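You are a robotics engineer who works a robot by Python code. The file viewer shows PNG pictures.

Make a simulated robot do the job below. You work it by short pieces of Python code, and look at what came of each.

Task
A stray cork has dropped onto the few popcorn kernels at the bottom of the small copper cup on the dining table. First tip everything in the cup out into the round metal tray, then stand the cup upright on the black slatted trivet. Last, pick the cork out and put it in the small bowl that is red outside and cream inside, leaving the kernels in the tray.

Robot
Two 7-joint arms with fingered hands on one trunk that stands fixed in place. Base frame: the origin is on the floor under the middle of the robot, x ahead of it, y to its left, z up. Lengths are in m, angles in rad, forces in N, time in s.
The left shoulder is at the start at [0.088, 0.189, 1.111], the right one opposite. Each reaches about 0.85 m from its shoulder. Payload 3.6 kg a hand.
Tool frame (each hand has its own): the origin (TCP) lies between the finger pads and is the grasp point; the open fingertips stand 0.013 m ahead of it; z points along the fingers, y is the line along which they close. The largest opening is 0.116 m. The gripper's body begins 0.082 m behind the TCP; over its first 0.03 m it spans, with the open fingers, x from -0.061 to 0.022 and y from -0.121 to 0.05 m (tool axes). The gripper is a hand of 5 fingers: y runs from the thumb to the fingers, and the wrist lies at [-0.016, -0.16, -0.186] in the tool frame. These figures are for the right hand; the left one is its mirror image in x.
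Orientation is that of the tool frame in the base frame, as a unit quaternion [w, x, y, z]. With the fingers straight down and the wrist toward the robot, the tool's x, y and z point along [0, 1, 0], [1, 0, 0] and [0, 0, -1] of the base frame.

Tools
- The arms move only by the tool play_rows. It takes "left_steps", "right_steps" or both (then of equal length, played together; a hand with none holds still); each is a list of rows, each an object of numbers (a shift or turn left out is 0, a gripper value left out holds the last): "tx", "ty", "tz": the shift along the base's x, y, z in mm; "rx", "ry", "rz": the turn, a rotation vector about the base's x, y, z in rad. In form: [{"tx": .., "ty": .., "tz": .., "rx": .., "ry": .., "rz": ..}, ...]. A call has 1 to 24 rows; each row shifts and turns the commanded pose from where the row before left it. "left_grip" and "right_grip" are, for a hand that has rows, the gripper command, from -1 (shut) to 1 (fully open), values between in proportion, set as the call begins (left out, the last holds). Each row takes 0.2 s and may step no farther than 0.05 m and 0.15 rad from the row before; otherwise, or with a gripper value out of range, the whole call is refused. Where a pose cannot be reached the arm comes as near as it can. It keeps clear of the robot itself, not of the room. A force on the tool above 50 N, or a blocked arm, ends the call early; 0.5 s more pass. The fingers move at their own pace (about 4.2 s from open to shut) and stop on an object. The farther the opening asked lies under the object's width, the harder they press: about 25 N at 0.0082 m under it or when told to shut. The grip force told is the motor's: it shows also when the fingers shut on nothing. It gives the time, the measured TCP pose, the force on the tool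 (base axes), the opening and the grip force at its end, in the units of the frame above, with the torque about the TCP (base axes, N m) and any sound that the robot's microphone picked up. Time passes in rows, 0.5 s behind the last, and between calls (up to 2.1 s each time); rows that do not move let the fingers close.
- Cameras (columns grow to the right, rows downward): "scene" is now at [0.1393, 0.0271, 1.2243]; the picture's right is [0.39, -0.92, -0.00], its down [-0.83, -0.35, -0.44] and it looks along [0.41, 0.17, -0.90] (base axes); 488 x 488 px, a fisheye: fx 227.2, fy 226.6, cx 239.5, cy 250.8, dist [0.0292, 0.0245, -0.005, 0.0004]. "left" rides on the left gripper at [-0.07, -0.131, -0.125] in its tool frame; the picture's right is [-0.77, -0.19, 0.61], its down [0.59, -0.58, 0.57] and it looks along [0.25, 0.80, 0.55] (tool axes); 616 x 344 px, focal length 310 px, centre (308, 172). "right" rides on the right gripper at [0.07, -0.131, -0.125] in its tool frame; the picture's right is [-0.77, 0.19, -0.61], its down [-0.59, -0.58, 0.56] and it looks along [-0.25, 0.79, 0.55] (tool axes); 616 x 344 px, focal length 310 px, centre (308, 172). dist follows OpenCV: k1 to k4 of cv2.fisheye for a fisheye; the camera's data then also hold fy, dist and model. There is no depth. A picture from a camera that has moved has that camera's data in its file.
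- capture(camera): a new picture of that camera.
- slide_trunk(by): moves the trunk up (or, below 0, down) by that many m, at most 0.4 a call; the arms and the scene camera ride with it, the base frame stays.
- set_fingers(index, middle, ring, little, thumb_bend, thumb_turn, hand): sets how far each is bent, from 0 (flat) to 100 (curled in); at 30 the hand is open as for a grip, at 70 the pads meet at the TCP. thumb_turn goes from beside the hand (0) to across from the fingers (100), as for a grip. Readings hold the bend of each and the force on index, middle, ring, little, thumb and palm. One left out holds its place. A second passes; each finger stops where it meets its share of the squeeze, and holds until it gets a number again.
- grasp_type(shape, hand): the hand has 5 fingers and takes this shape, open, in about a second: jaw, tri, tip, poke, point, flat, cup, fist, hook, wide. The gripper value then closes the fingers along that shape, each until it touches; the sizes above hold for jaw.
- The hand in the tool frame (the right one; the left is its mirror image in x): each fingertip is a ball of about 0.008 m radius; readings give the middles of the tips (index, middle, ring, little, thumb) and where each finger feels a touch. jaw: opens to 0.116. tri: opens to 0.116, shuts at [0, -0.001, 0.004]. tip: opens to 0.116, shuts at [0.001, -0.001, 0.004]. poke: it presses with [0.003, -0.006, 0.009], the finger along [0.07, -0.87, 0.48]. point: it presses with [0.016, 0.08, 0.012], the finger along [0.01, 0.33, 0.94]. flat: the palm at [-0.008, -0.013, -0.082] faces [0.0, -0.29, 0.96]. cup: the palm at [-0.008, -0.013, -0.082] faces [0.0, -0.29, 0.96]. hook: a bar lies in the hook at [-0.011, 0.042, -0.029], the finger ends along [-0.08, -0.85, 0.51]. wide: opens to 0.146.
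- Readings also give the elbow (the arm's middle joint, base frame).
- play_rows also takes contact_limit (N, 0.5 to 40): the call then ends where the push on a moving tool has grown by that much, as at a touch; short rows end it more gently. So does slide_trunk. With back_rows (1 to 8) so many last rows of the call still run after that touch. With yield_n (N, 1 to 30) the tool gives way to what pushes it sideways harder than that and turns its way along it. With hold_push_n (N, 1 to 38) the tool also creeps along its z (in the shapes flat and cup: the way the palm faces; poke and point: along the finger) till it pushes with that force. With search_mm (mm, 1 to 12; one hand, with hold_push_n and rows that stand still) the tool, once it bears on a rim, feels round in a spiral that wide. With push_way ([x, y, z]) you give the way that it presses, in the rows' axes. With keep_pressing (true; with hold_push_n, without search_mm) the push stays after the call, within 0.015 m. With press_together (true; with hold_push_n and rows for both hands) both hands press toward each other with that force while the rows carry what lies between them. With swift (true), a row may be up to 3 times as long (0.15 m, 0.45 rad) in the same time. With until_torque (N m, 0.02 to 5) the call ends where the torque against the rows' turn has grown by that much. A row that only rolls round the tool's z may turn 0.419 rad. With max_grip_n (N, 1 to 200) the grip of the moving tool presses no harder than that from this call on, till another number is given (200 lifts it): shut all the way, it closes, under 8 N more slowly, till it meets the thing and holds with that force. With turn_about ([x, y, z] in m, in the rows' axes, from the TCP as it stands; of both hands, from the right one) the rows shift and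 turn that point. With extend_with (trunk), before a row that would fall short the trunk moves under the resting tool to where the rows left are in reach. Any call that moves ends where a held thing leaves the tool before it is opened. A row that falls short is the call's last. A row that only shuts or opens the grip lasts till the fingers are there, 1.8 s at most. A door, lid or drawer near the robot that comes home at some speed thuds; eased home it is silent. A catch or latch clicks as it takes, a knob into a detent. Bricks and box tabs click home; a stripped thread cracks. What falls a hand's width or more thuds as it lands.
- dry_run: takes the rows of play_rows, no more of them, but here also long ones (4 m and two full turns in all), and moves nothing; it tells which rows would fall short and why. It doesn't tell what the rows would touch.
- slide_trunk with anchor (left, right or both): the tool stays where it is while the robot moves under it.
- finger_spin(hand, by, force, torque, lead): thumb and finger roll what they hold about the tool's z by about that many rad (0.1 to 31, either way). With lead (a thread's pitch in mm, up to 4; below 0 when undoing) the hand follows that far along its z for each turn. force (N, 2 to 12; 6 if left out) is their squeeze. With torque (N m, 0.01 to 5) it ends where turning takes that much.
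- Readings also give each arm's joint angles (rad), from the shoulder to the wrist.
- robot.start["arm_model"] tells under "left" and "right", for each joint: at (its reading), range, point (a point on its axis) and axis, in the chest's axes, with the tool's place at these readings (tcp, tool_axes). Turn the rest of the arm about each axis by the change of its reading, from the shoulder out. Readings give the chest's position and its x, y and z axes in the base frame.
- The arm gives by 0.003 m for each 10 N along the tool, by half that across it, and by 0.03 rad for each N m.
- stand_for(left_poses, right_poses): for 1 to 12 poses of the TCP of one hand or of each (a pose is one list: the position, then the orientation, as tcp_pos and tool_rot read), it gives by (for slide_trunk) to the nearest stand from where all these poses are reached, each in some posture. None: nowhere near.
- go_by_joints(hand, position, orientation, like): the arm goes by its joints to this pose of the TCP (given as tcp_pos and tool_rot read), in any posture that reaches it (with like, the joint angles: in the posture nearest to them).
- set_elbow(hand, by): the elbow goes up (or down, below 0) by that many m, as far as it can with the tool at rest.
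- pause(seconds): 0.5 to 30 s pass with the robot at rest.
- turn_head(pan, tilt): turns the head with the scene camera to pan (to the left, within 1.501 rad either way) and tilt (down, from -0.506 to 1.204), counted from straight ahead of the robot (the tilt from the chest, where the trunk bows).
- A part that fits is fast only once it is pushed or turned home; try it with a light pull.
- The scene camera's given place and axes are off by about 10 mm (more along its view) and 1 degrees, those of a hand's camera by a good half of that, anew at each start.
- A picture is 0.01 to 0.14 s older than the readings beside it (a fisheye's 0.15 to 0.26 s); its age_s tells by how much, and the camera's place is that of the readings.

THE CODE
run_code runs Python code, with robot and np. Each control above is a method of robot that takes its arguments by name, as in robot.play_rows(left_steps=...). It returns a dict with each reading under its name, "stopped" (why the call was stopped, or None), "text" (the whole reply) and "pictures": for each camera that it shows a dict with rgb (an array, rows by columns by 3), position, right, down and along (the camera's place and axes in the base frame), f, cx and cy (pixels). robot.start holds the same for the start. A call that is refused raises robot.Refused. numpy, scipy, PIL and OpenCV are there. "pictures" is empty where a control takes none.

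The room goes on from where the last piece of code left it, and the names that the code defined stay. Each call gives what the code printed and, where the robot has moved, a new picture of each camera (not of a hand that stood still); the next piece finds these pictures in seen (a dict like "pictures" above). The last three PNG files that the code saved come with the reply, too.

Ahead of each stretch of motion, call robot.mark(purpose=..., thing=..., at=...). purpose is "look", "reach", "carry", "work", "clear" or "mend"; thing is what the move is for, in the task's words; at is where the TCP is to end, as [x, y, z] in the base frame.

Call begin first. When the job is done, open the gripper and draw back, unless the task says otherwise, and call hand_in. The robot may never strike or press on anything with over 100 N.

Request:
begin()

```text
The code runs in /workdir/runs/start0.
t: 0.0
left_tcp_pos: [0.5156, 0.3033, 1.1697]
left_tool_rot: [0.001, 0.707, 0.708, 0.0]
left_wrist_force: [-0.1, -0.5, 0.4]
left_wrist_torque: [0.01, 0.0, 0.01]
left_gripper_width: 0.1159
left_finger_force: 0.1
left_shape: jaw
left_bend: [30.0, 30.0, 30.0, 30.0, 30.0, 98.0]
left_finger forces: [0.0, 0.1, 0.0, 0.0, 0.0, 0.0]
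left_fingertips: [[-0.0093, 0.0657, 0.0049], [0.0097, 0.0664, 0.0048], [0.0277, 0.0662, 0.0002], [0.0439, 0.0658, -0.0204], [0.0007, -0.0673, 0.0044]]
left_joint angles: [1.138, 1.29, 0.089, 1.95, 1.243, -1.908, 0.6]
left_elbow: [0.2585, 0.4503, 1.1178]
right_tcp_pos: [0.5683, -0.1857, 1.1315]
right_tool_rot: [0.0, 0.707, 0.707, 0.0]
right_wrist_force: [0.3, -0.9, 1.0]
right_wrist_torque: [-0.02, 0.01, 0.04]
right_gripper_width: 0.1157
right_finger_force: 0.1
right_shape: jaw
right_bend: [30.0, 30.0, 30.0, 30.0, 30.0, 98.0]
right_finger forces: [0.1, 0.0, 0.1, 0.0, 0.0, 0.1]
right_fingertips: [[0.009, 0.0659, 0.0047], [-0.0098, 0.0659, 0.0052], [-0.0284, 0.0661, 0.0007], [-0.0445, 0.0661, -0.0196], [0.0004, -0.0675, 0.0041]]
right_joint angles: [1.321, 0.92, -0.173, 1.977, 0.916, -2.009, 0.75]
right_elbow: [0.3454, -0.3694, 1.0904]
trunk travel left (down, up): [-0.298, 0.464]
chest position: [0.0479, -0.0003, 1.1064]
chest axes: [[0.9867, -0.0004, -0.1623], [0.0004, 1.0, -0.0001], [0.1623, 0.0, 0.9867]]
head pan, tilt: [0.403, 1.114]
at 0 s; pictures: scene, right, left
```

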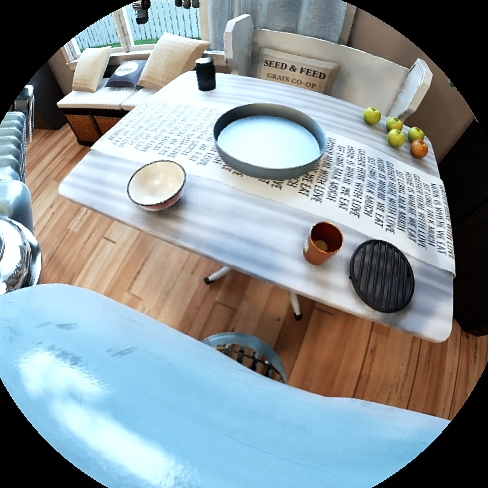

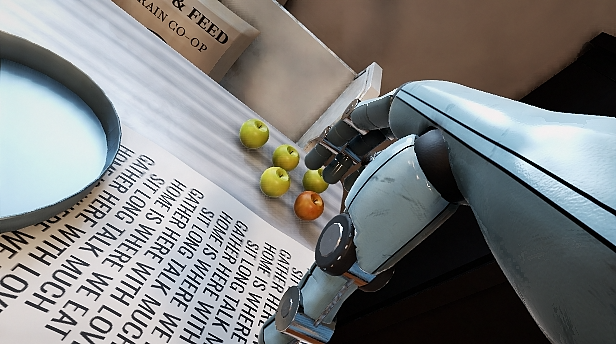

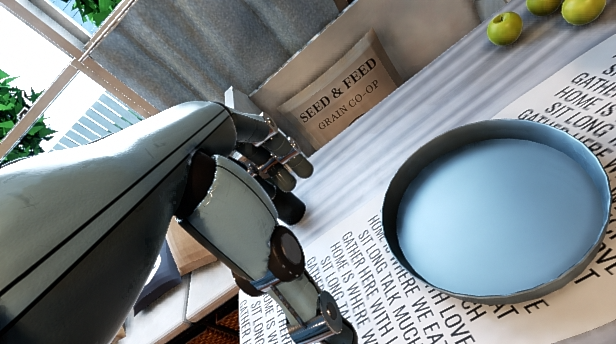

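```python
import cv2, json
from PIL import Image
S=robot.start
print(S.keys())
for k,p in S['pictures'].items():
    print(k,{a:(b if a!='rgb' else b.shape) for a,b in p.items()})
print(S['arm_model'])
def save(rgb,name,crop=None,s=3):
    im=rgb
    if crop: im=im[crop[1]:crop[3],crop[0]:crop[2]]
    im=cv2.resize(np.ascontiguousarray(im),None,fx=s,fy=s,interpolation=cv2.INTER_CUBIC)
    Image.fromarray(im).save(name)
sc=S['pictures']['scene']
save(sc['rgb'],'a.png',(40,30,470,360),3)
save(sc['rgb'],'b.png',(285,205,425,325),8)
```

```text
dict_keys(['stopped', 'text', 't', 'left_tcp_pos', 'left_tool_rot', 'left_wrist_force', 'left_wrist_torque', 'left_gripper_width', 'left_finger_force', 'left_shape', 'left_bend', 'left_finger forces', 'left_fingertips', 'left_joint angles', 'left_elbow', 'right_tcp_pos', 'right_tool_rot', 'right_wrist_force', 'right_wrist_torque', 'right_gripper_width', 'right_finger_force', 'right_shape', 'right_bend', 'right_finger forces', 'right_fingertips', 'right_joint angles', 'right_elbow', 'trunk travel left (down, up)', 'chest position', 'chest axes', 'head pan, tilt', 'pictures', 'arm_model'])
scene {'position': array([0.1393, 0.0271, 1.2243]), 'right': array([ 3.922e-01, -9.199e-01, -1.000e-04]), 'down': array([-0.8255, -0.3519, -0.4414]), 'along': array([ 0.406 ,  0.1731, -0.8973]), 'f': 227.2, 'cx': 239.5, 'cy': 250.8, 'fy': 226.6, 'dist': array([ 0.0292,  0.0245, -0.005 ,  0.0004]), 'model': 'fisheye', 'age_s': 0.175, 'rgb': (488, 488, 3)}
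right {'position': array([ 0.4386, -0.1137,  1.258 ]), 'right': array([ 0.187 , -0.7684,  0.6121]), 'down': array([-0.5768, -0.5903, -0.5646]), 'along': array([ 0.7951, -0.2475, -0.5536]), 'f': 309.7, 'cx': 308.0, 'cy': 172.0, 'age_s': 0.047, 'rgb': (344, 616, 3)}
left {'position': array([0.384 , 0.2352, 1.2937]), 'right': array([-0.188 , -0.7681, -0.6122]), 'down': array([-0.576 ,  0.591 , -0.5647]), 'along': array([ 0.7956,  0.2465, -0.5536]), 'f': 309.7, 'cx': 308.0, 'cy': 172.0, 'age_s': 0.016, 'rgb': (344, 616, 3)}
{'left': {'at': [1.13795, 1.29015, 0.08849, 1.94883, 1.2432, -1.90747, 0.60092], 'range': [[-1.15192, 2.96706], [-0.40143, 2.56563], [-2.56563, 2.56563], [0.03491, 2.51327], [-2.86234, 2.86234], [-2.00713, 2.00713], [-3.00197, 3.00197]], 'point': [[0.0196, 0.1245, 0.0001], [0.0378, 0.1891, 0.0113], [0.0844, 0.2702, 0.0138], [0.2034, 0.4528, 0.0463], [0.2337, 0.4246, 0.1336], [0.2615, 0.32, 0.2969], [0.3078, 0.32, 0.2672]], 'axis': [[0.0001, -0.9553, -0.2956], [0.4191, -0.2683, 0.8674], [-0.498, -0.8667, -0.0275], [0.7932, -0.4425, -0.4183], [-0.1419, 0.5338, -0.8336], [-0.3054, -0.8247, -0.4761], [-0.8419, 0.0002, 0.5397]], 'slides': [False, False, False, False, False, False, False], 'tcp': [0.4497, 0.3038, 0.139], 'tool_axes': [[0.0003, 1.0, 0.0], [0.9868, -0.0003, 0.1622], [0.1622, 0.0, -0.9868]]}, 'right': {'at': [1.32087, 0.92066, -0.17279, 1.97798, 0.91595, -2.00852, 0.75102], 'range': [[-1.15192, 2.96706], [-0.40143, 2.56563], [-2.56563, 2.56563], [0.03491, 2.51327], [-2.86234, 2.86234], [-2.00713, 2.00713], [-3.00197, 3.00197]], 'point': [[0.0196, -0.1247, 0.0001], [0.039, -0.1882, 0.0145], [0.1128, -0.2458, 0.0126], [0.2949, -0.3682, 0.0329], [0.32, -0.323, 0.1146], [0.32, -0.2019, 0.2685], [0.3663, -0.2019, 0.2388]], 'axis': [[-0.0001, -0.9554, 0.2954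], [-0.247, -0.2863, -0.9258], [0.7883, -0.615, -0.0201], [-0.5128, -0.6746, 0.531], [0.0002, 0.6184, 0.7859], [0.3686, -0.7306, 0.5748], [0.8419, 0.0002, -0.5397]], 'slides': [False, False, False, False, False, False, False], 'tcp': [0.5082, -0.1856, 0.1106], 'tool_axes': [[-0.0005, 1.0, -0.0004], [0.9868, 0.0005, 0.1622], [0.1622, -0.0003, -0.9868]]}}
at 0 s; pictures: a.png, b.png
```

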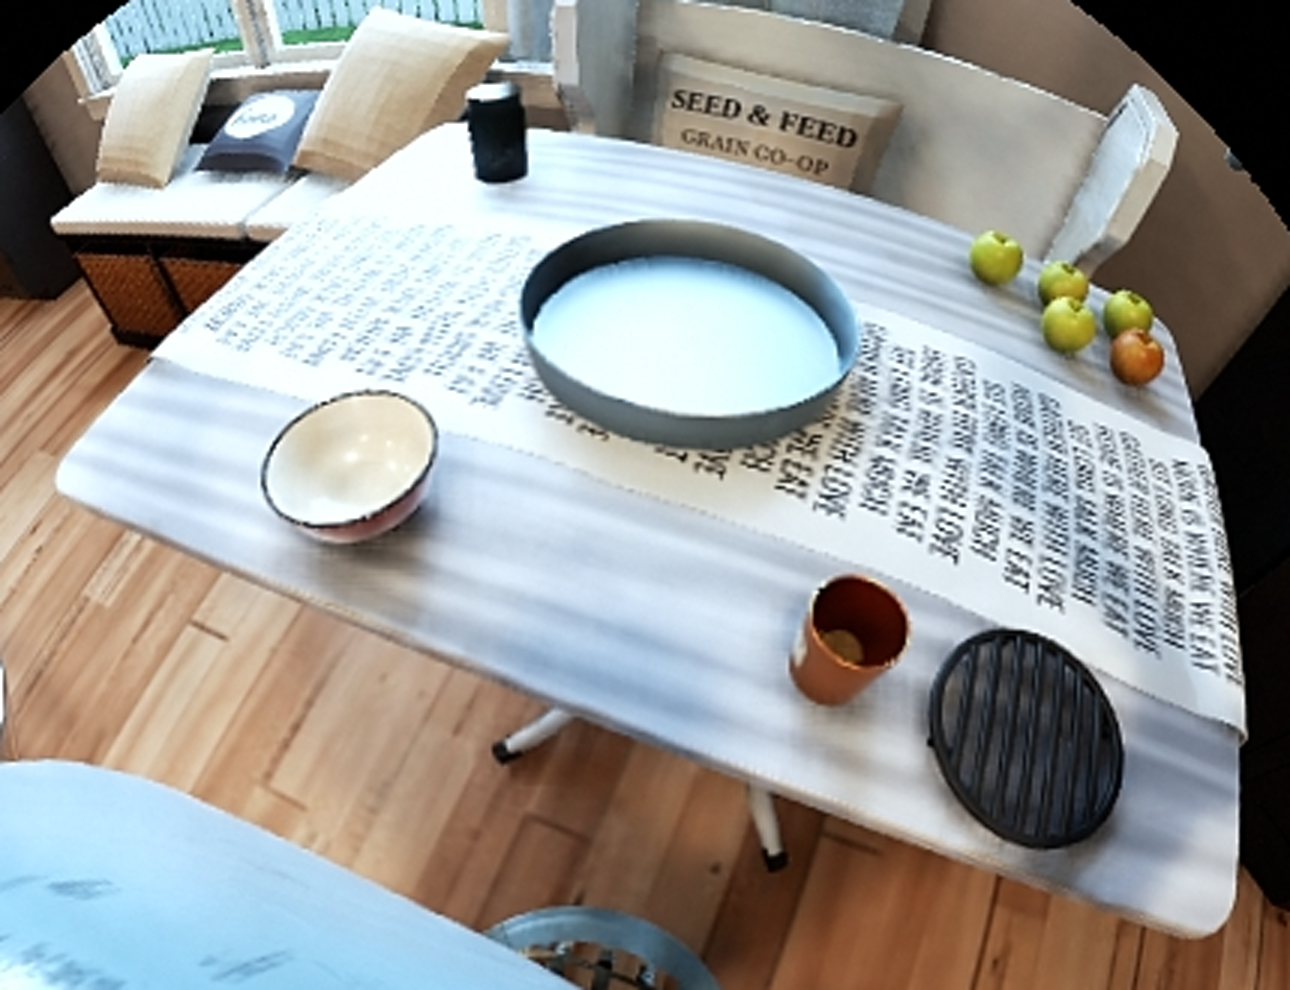

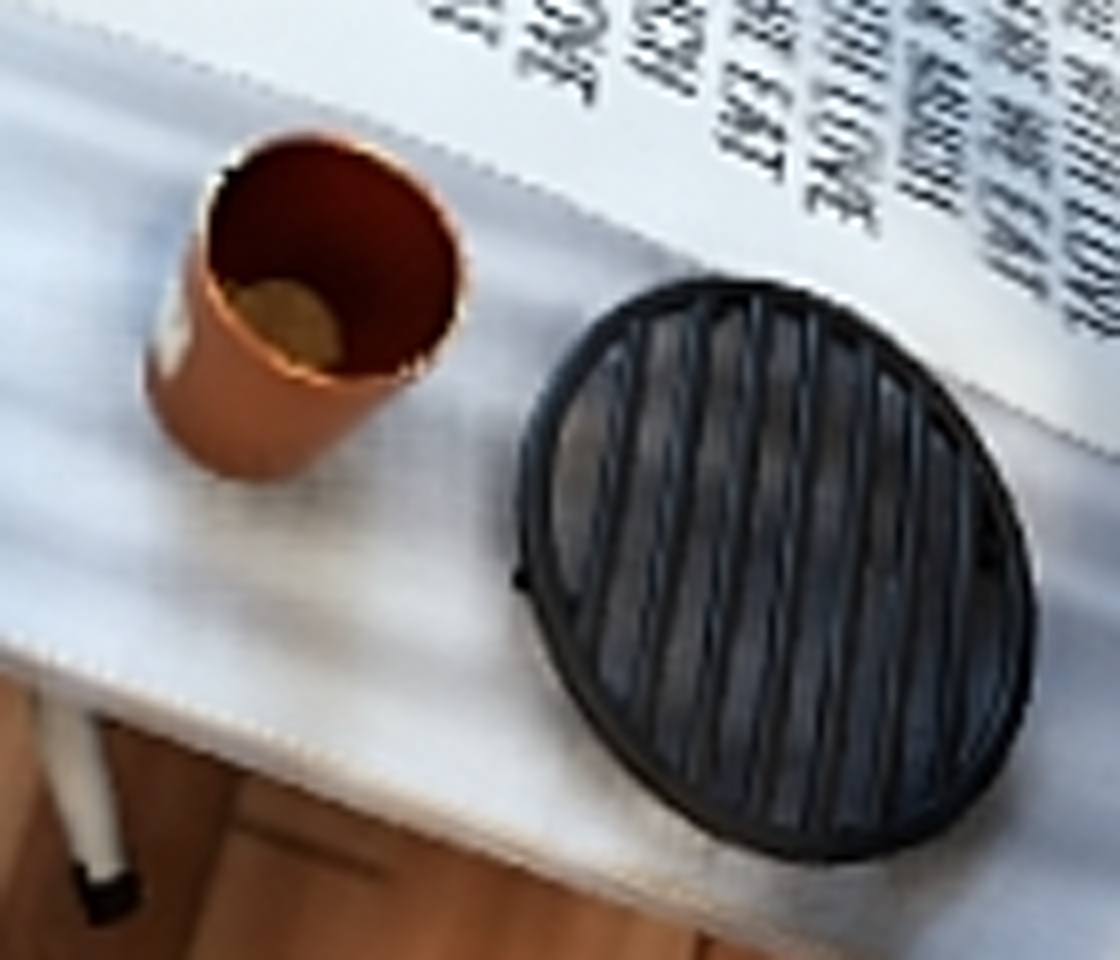

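```python
from scipy.spatial.transform import Rotation as Rot
from scipy.optimize import least_squares
np.set_printoptions(precision=4,suppress=True,linewidth=150)
def ray(p,u,v):
    if p.get('model')=='fisheye':
        K=np.array([[p['f'],0,p['cx']],[0,p['fy'],p['cy']],[0,0,1.]])
        xd=(u-p['cx'])/p['f']; yd=(v-p['cy'])/p['fy']; td=np.hypot(xd,yd); k=p['dist']; t=td
        for _ in range(20):
            f=t*(1+k[0]*t**2+k[1]*t**4+k[2]*t**6+k[3]*t**8)-td
            df=1+3*k[0]*t**2+5*k[1]*t**4+7*k[2]*t**6+9*k[3]*t**8
            t-=f/df
        c=np.array([np.sin(t)*xd/td,np.sin(t)*yd/td,np.cos(t)])
    else:
        c=np.array([(u-p['cx'])/p['f'],(v-p['cy'])/p['f'],1.])
    d=c[0]*p['right']+c[1]*p['down']+c[2]*p['along']
    return np.array(p['position']),d/np.linalg.norm(d)
def proj(p,X):
    X=np.atleast_2d(X)-p['position']
    x=X@p['right'];y=X@p['down'];z=X@p['along']
    if p.get('model')=='fisheye':
        r=np.hypot(x,y);t=np.arctan2(r,z);k=p['dist']
        td=t*(1+k[0]*t**2+k[1]*t**4+k[2]*t**6+k[3]*t**8)
        return np.c_[p['cx']+p['f']*td*x/r,p['cy']+p['fy']*td*y/r]
    return np.c_[p['cx']+p['f']*x/z,p['cy']+p['f']*y/z]
def onz(p,u,v,z):
    o,d=ray(p,u,v);return o+d*(z-o[2])/d[2]
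def tri(obs):
    A=np.zeros((3,3));b=np.zeros(3);rs=[ray(*o) for o in obs]
    for o,d in rs:
        M=np.eye(3)-np.outer(d,d);A+=M;b+=M@o
    X=np.linalg.solve(A,b)
    return X,[np.linalg.norm(np.cross(X-o,d)) for o,d in rs]
def grid(rgb,name,crop,s,step=10):
    im=cv2.resize(np.ascontiguousarray(rgb[crop[1]:crop[3],crop[0]:crop[2]]),None,fx=s,fy=s,interpolation=cv2.INTER_CUBIC)
    for u in range((crop[0]//step+1)*step,crop[2],step):
        x=int((u-crop[0]+.5)*s); cv2.line(im,(x,0),(x,8),(255,0,0),1); cv2.putText(im,str(u),(x-12,20),0,.4,(255,0,0),1)
    for v in range((crop[1]//step+1)*step,crop[3],step):
        y=int((v-crop[1]+.5)*s); cv2.line(im,(0,y),(8,y),(255,0,0),1); cv2.putText(im,str(v),(10,y+4),0,.4,(255,0,0),1)
    Image.fromarray(im).save(name); return im
def avgcap(cam,n=6):
    ps=[robot.capture(camera=cam)['pictures'][cam] for _ in range(n)]
    p=dict(ps[-1]);p['rgb']=np.mean([q['rgb'].astype(float) for q in ps],0).round().astype(np.uint8);return p
sc0=avgcap('scene');R0=avgcap('right');L0=avgcap('left')
print(sc0['position'],R0['position'],L0['position'])
save(R0['rgb'],'a.png',None,2.5);save(L0['rgb'],'b.png',None,2.5)
save(sc0['rgb'],'c.png',(200,85,460,260),6)
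```

```text
[0.1393 0.0271 1.2243] [ 0.4386 -0.1137  1.258 ] [0.384  0.2352 1.2937]
at 0 s; pictures: a.png, b.png, c.png
```

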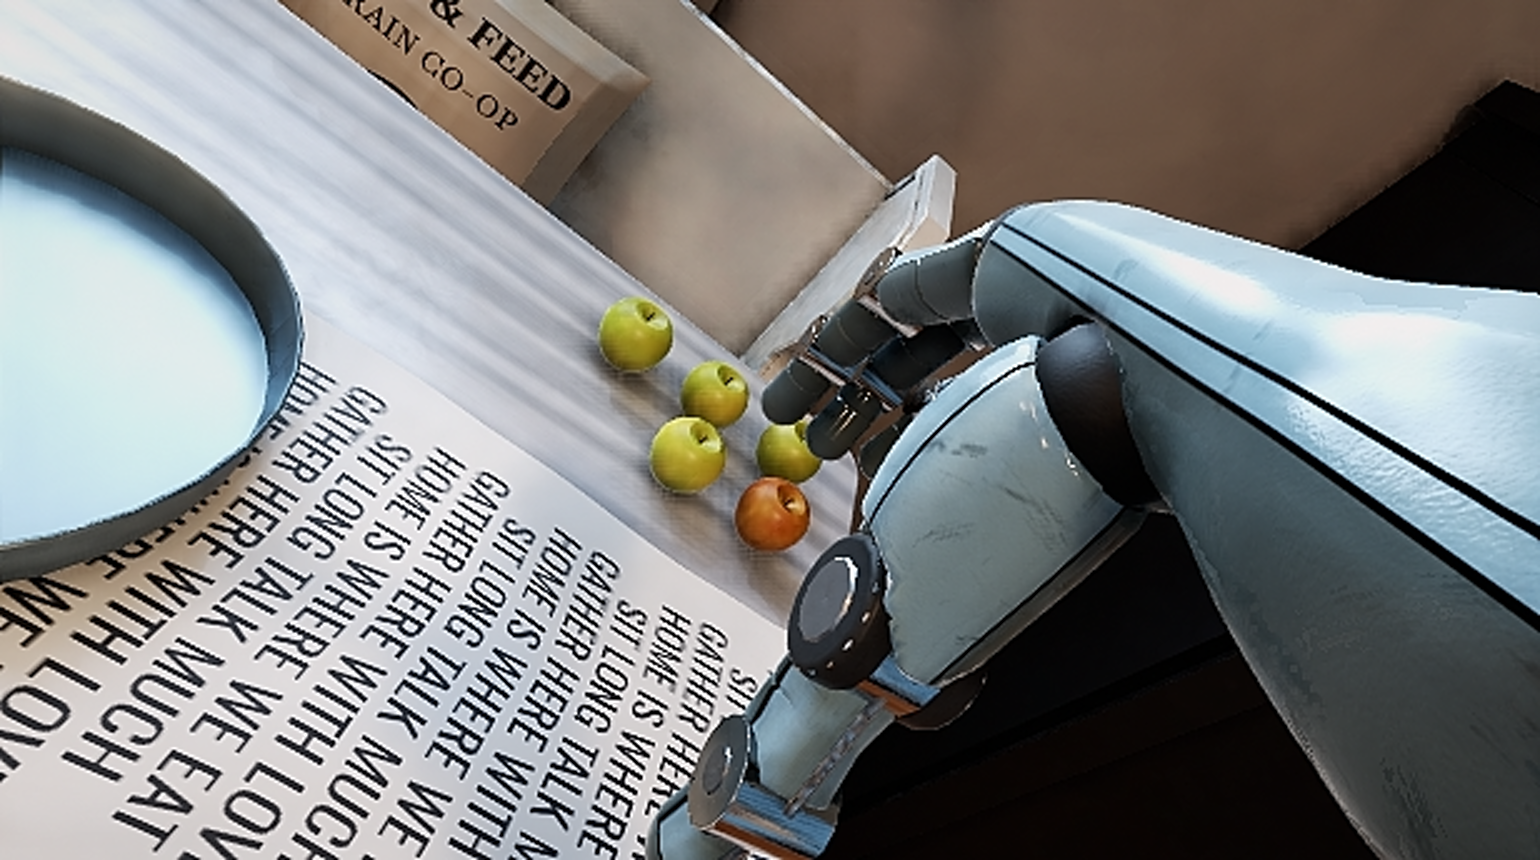

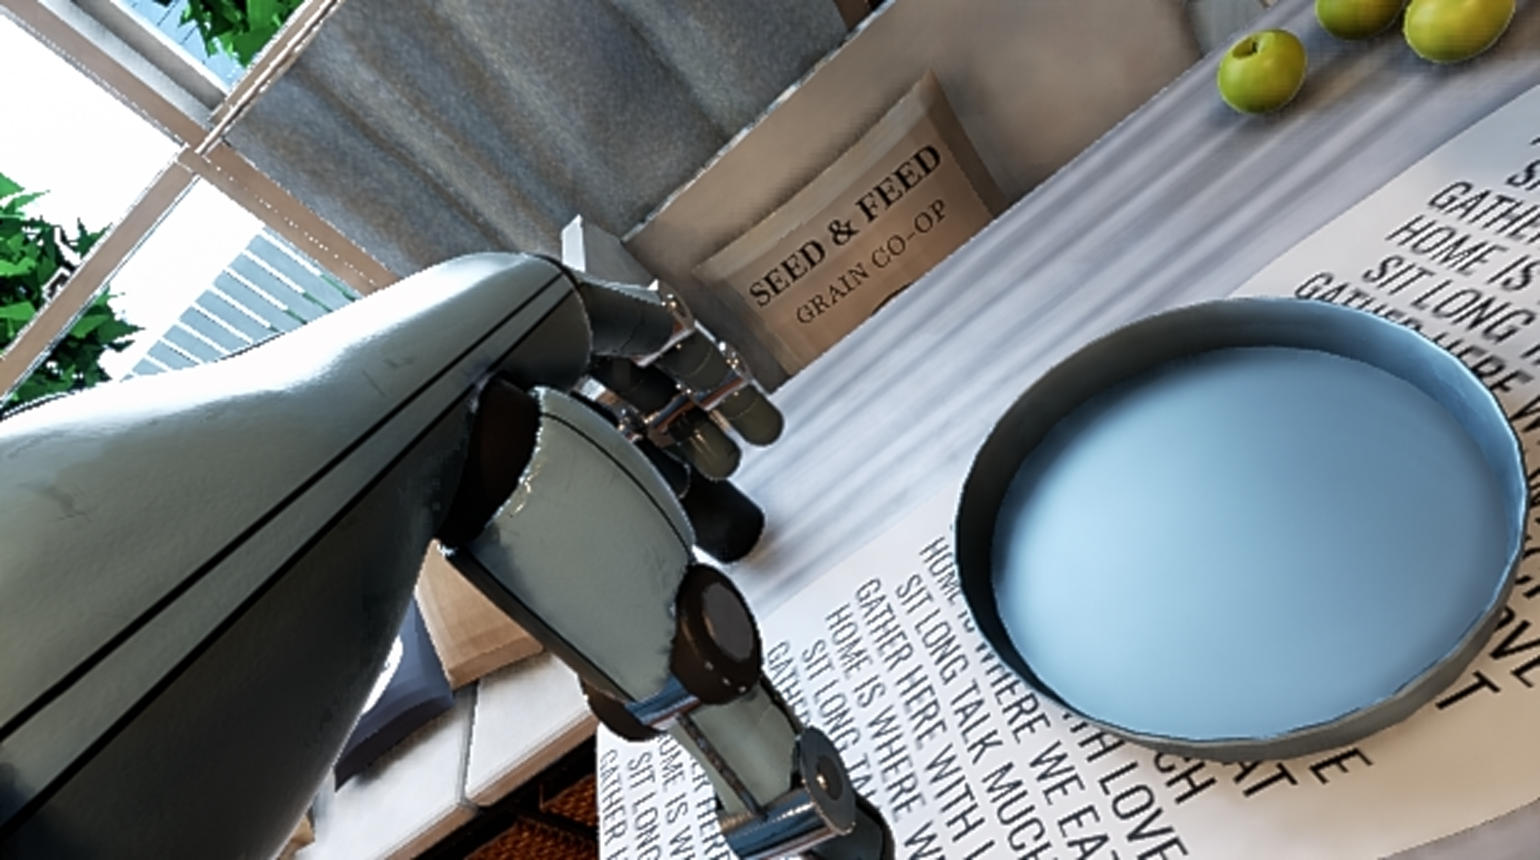

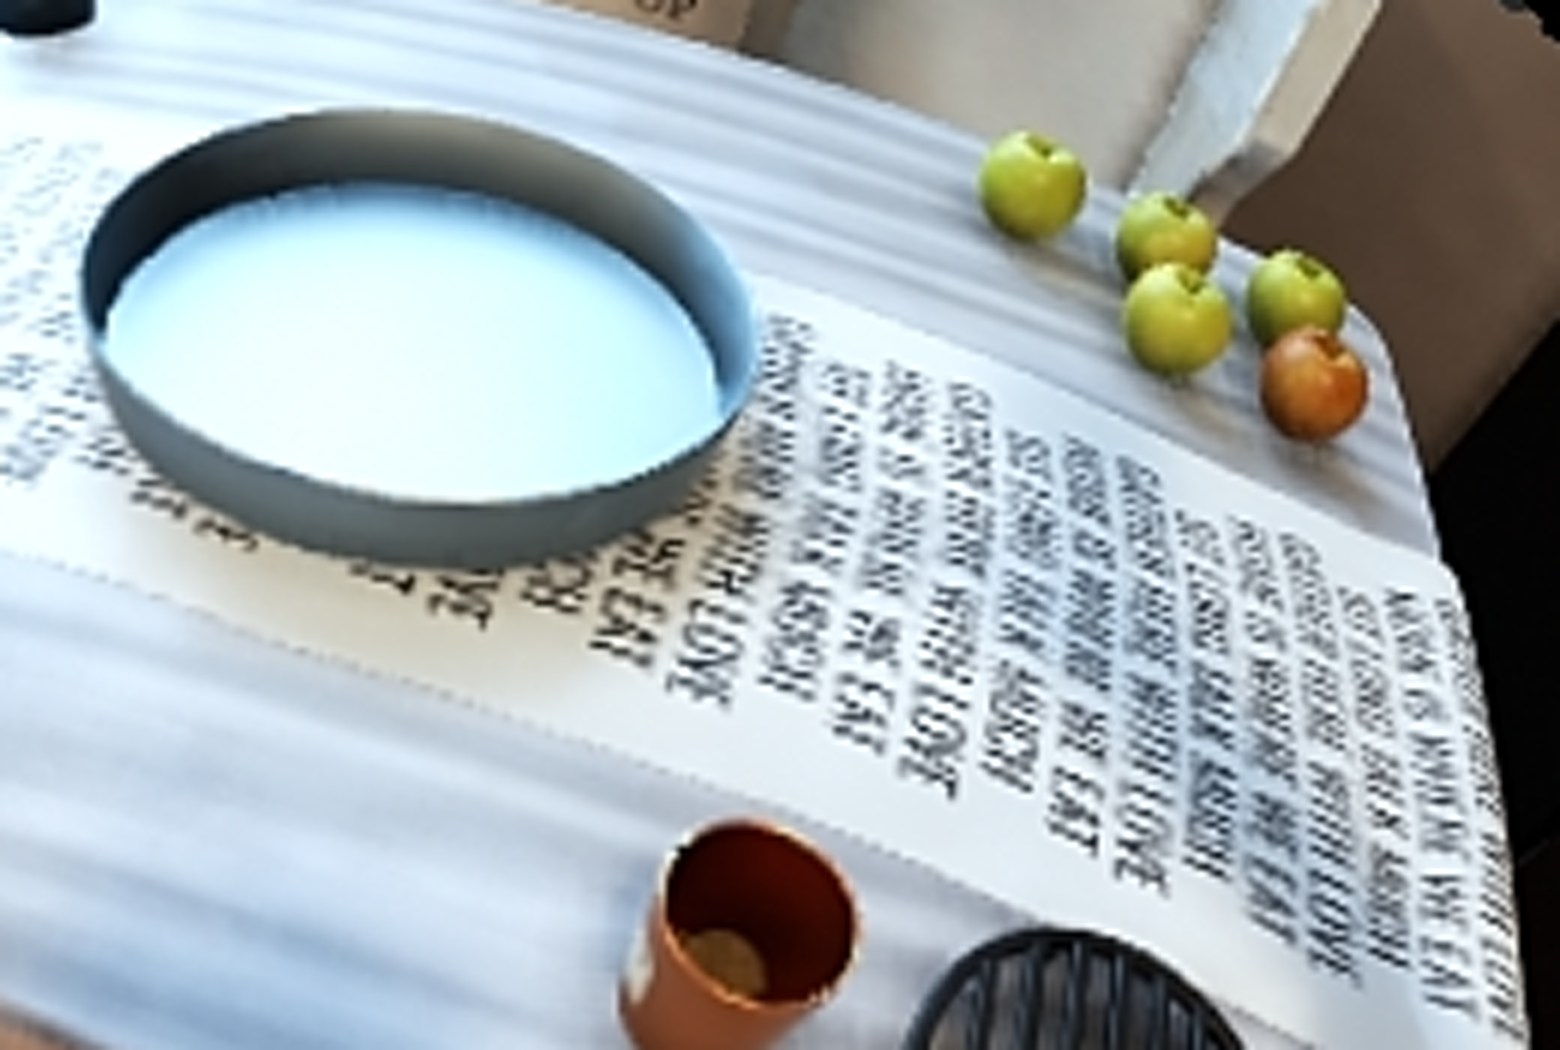

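```python
r=lambda x,y:(R0,x/2.5,y/2.5)
l=lambda x,y:(L0,x/2.5,y/2.5)
s=lambda x,y:(sc0,200+x/6-.5,85+y/6-.5)
obs={'ap1':[r(636,335),l(1262,71),s(1032,186)],
'ap2':[r(714,395),s(1166,243)],
'ap3':[r(688,455),s(1178,319)],
'ap5':[r(772,514),s(1314,384)],
'ap1rl':[r(636,335),l(1262,71)],
'ap1ls':[l(1262,71),s(1032,186)],
}
for k,o in obs.items(): print(k,tri(o))
def ortho(p,z,xr=(0.2,1.2),yr=(-0.7,0.9),res=0.0015):
    xs=np.arange(xr[1],xr[0],-res);ys=np.arange(yr[1],yr[0],-res)
    X,Y=np.meshgrid(xs,ys,indexing='ij')
    P=np.c_[X.ravel(),Y.ravel(),np.full(X.size,z)]
    uv=proj(p,P).astype(np.float32)
    if p.get('model')!='fisheye':
        uv-=0.5
        uv[((P-p['position'])@p['along'])<0.01]=-10
    return cv2.remap(p['rgb'],uv[:,0].reshape(X.shape),uv[:,1].reshape(X.shape),cv2.INTER_CUBIC)
for n,p in zip('abc',[sc0,R0,L0]): Image.fromarray(ortho(p,0.76,res=0.00125)).save(n+'.png')
```

```text
ap1 (array([ 1.0629, -0.1395,  0.8161]), [np.float64(0.00574491415218804), np.float64(0.011797446195261244), np.float64(0.010472180624459631)])
ap2 (array([ 1.0349, -0.2321,  0.8373]), [np.float64(0.0036689142497992474), np.float64(0.003668914249799097)])
ap3 (array([ 0.9441, -0.2345,  0.8342]), [np.float64(0.002920995858636043), np.float64(0.002920995858635944)])
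ap5 (array([ 0.9461, -0.3296,  0.8338]), [np.float64(0.001123074008952225), np.float64(0.001123074008952359)])
ap1rl (array([ 1.0847, -0.1464,  0.7942]), [np.float64(0.005087265426376979), np.float64(0.00508726542637697)])
ap1ls (array([ 1.0417, -0.1292,  0.8281]), [np.float64(0.009900131920632027), np.float64(0.009900131920632172)])
at 0 s; pictures: a.png, b.png, c.png
```

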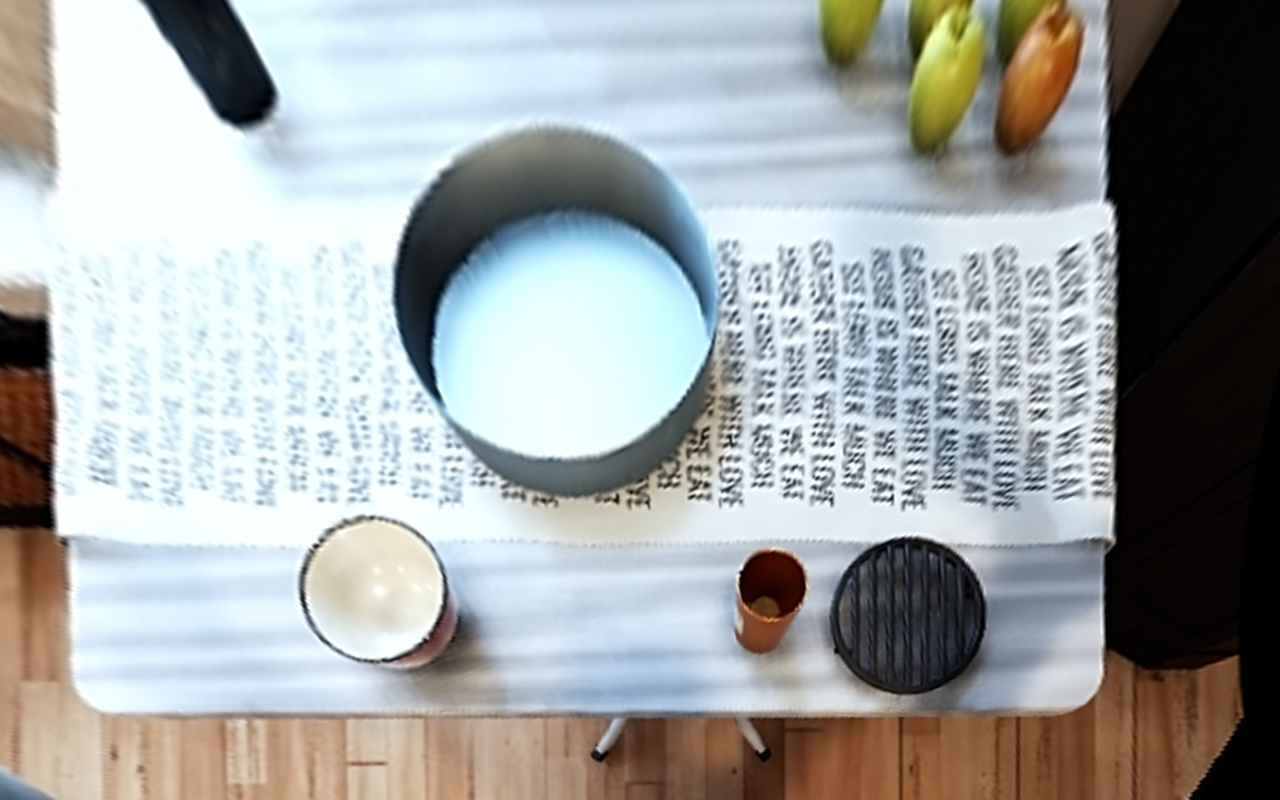

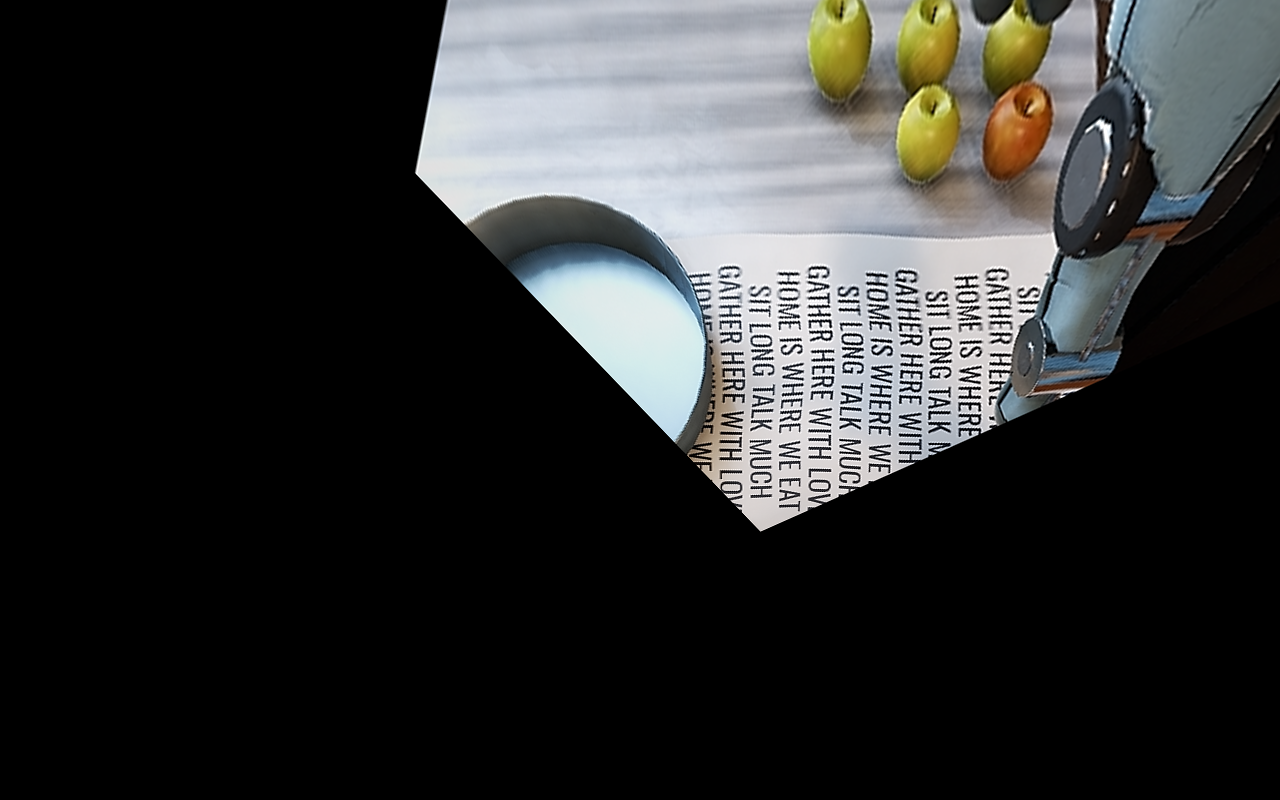

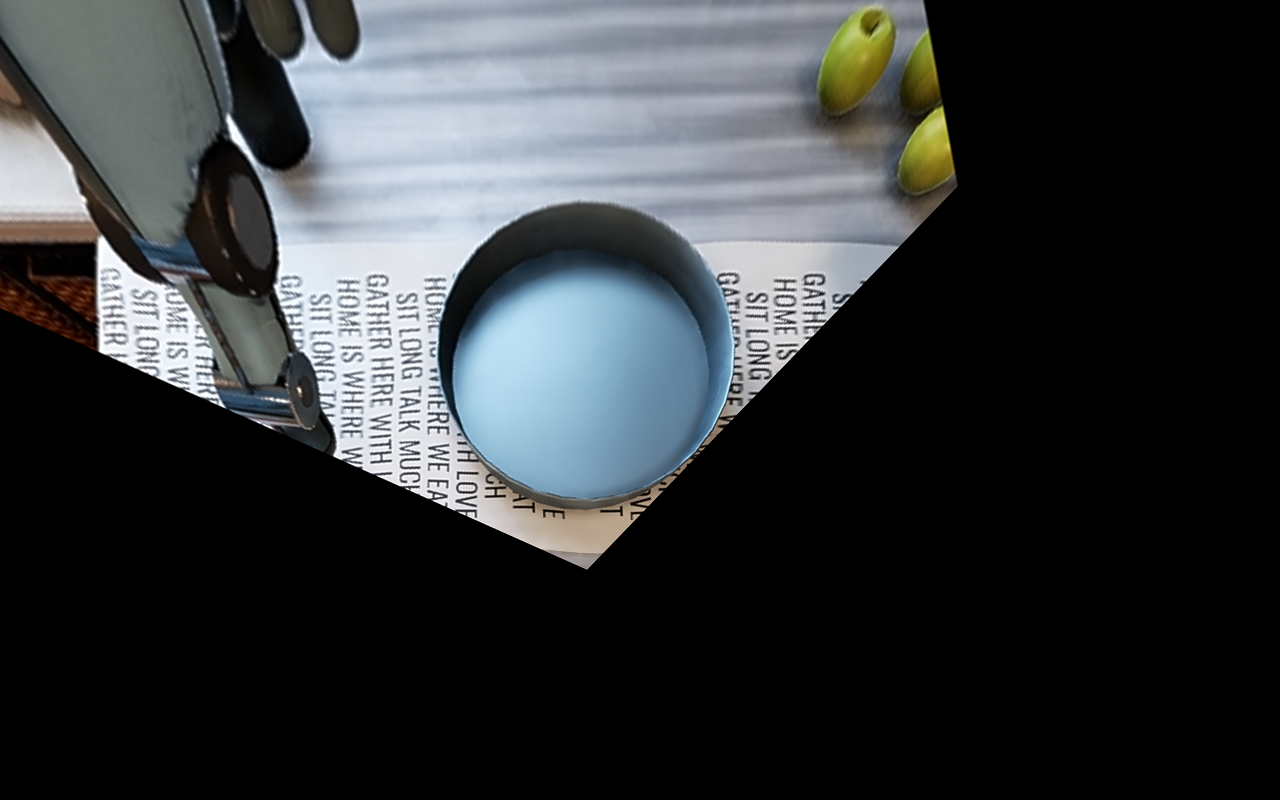

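```python
Z=0.785;res=0.001;xr=(0.45,1.0);yr=(-0.5,0.8)
def g(p): 
    a=cv2.cvtColor(ortho(p,Z,xr,yr,res),cv2.COLOR_RGB2GRAY).astype(np.float32)
    return a
Os,Or,Ol=g(sc0),g(R0),g(L0)
Image.fromarray(np.vstack([Os,Or,Ol]).astype(np.uint8)).save('a.png')
```

```text
at 0 s; pictures: a.png
```

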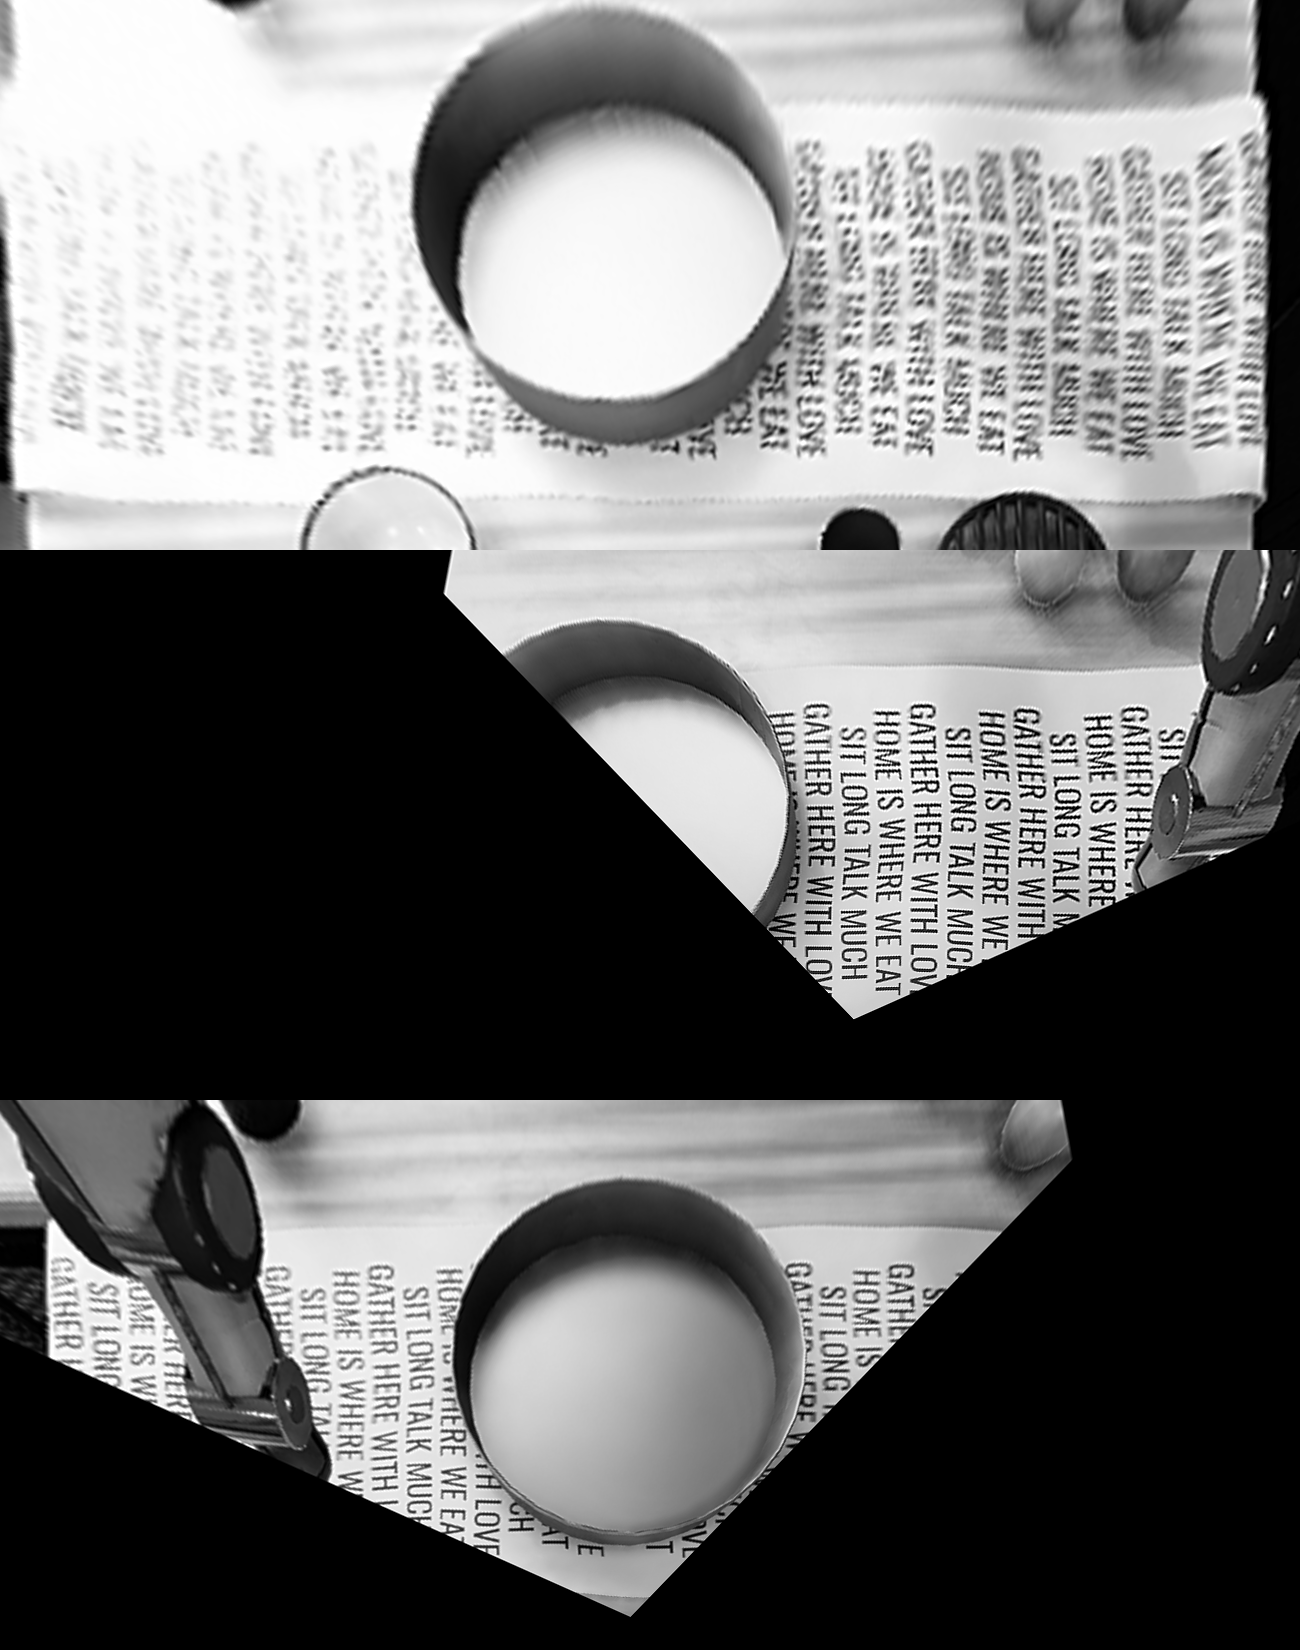

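```python
def o2p(p,x,y):
    X=np.array([xr[1]-y*res,yr[1]-x*res,Z]); return proj(p,X)[0]
def hp(a): return cv2.GaussianBlur(a,(0,0),2.5)-cv2.GaussianBlur(a,(0,0),12)
Hs,Hr,Hl=hp(Os),hp(Or),hp(Ol)
def match(A,B,x,y,w=30,h=30,sx=0,sy=0,m=14):
    T=A[y-h:y+h,x-w:x+w];W=B[y+sy-h-m:y+sy+h+m,x+sx-w-m:x+sx+w+m]
    c=cv2.matchTemplate(W,T,cv2.TM_CCOEFF_NORMED);_,mx,_,loc=cv2.minMaxLoc(c)
    return x+sx+loc[0]-m,y+sy+loc[1]-m,mx
M=[]
for x,y in [(850,175),(920,175),(1000,180),(1090,180),(850,260),(940,260),(1030,260),(1085,290),(850,340),(930,340),(1010,345),(865,400),(910,395)]:
    a=match(Hr,Hs,x,y,sy=-5);print('rs',x,y,a)
    if a[2]>0.5: M.append({'R':o2p(R0,x,y),'S':o2p(sc0,a[0],a[1])})
for x,y,w,h in [(850,185,35,30),(370,195,40,35),(385,270,40,35),(400,340,40,35),(440,390,35,30),(480,420,25,22),(590,450,22,10),(662,450,20,8)]:
    a=match(Hl,Hs,x,y,w,h,sy=-8,m=18);print('ls',x,y,a)
    if a[2]>0.5: M.append({'L':o2p(L0,x,y),'S':o2p(sc0,a[0],a[1])})
for x,y,w,h in [(850,185,35,30),(880,180,30,25),(840,240,20,25)]:
    a=match(Hl,Hr,x,y,w,h,sx=18,sy=-8);print('lr',x,y,a)
    if a[2]>0.5: M.append({'L':o2p(L0,x,y),'R':o2p(R0,a[0],a[1])})
```

```text
rs 850 175 (843, 166, 0.7427976727485657)
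rs 920 175 (916, 166, 0.7940210700035095)
rs 1000 180 (998, 173, 0.8250904679298401)
rs 1090 180 (1090, 174, 0.8465197086334229)
rs 850 260 (844, 255, 0.8272340297698975)
rs 940 260 (936, 256, 0.8280840516090393)
rs 1030 260 (1029, 257, 0.8741633296012878)
rs 1085 290 (1085, 289, 0.8767743706703186)
rs 850 340 (844, 339, 0.9051678776741028)
rs 930 340 (926, 339, 0.89185631275177)
rs 1010 345 (1008, 345, 0.8942257165908813)
rs 865 400 (860, 402, 0.9172354340553284)
rs 910 395 (906, 397, 0.8879692554473877)
ls 850 185 (865, 167, 0.7205860614776611)
ls 370 195 (352, 175, 0.5982561707496643)
ls 385 270 (367, 258, 0.35064440965652466)
ls 400 340 (386, 333, 0.6726095080375671)
ls 440 390 (430, 386, 0.7081384658813477)
ls 480 420 (473, 419, 0.671777069568634)
ls 590 450 (590, 451, 0.8618283271789551)
ls 662 450 (668, 451, 0.8300048112869263)
lr 850 185 (870, 176, 0.9334903955459595)
lr 880 180 (901, 171, 0.9240635633468628)
lr 840 240 (860, 232, 0.9568074345588684)
at 0 s; pictures: none, as the robot has not moved
```

```python
grid(sc0['rgb'],'a.png',(185,5,445,165),6)
grid(R0['rgb'],'b.png',(110,0,400,230),5)
grid(L0['rgb'],'c.png',(210,0,616,230),4)
```

```text
at 0 s; pictures: a.png, b.png, c.png
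```

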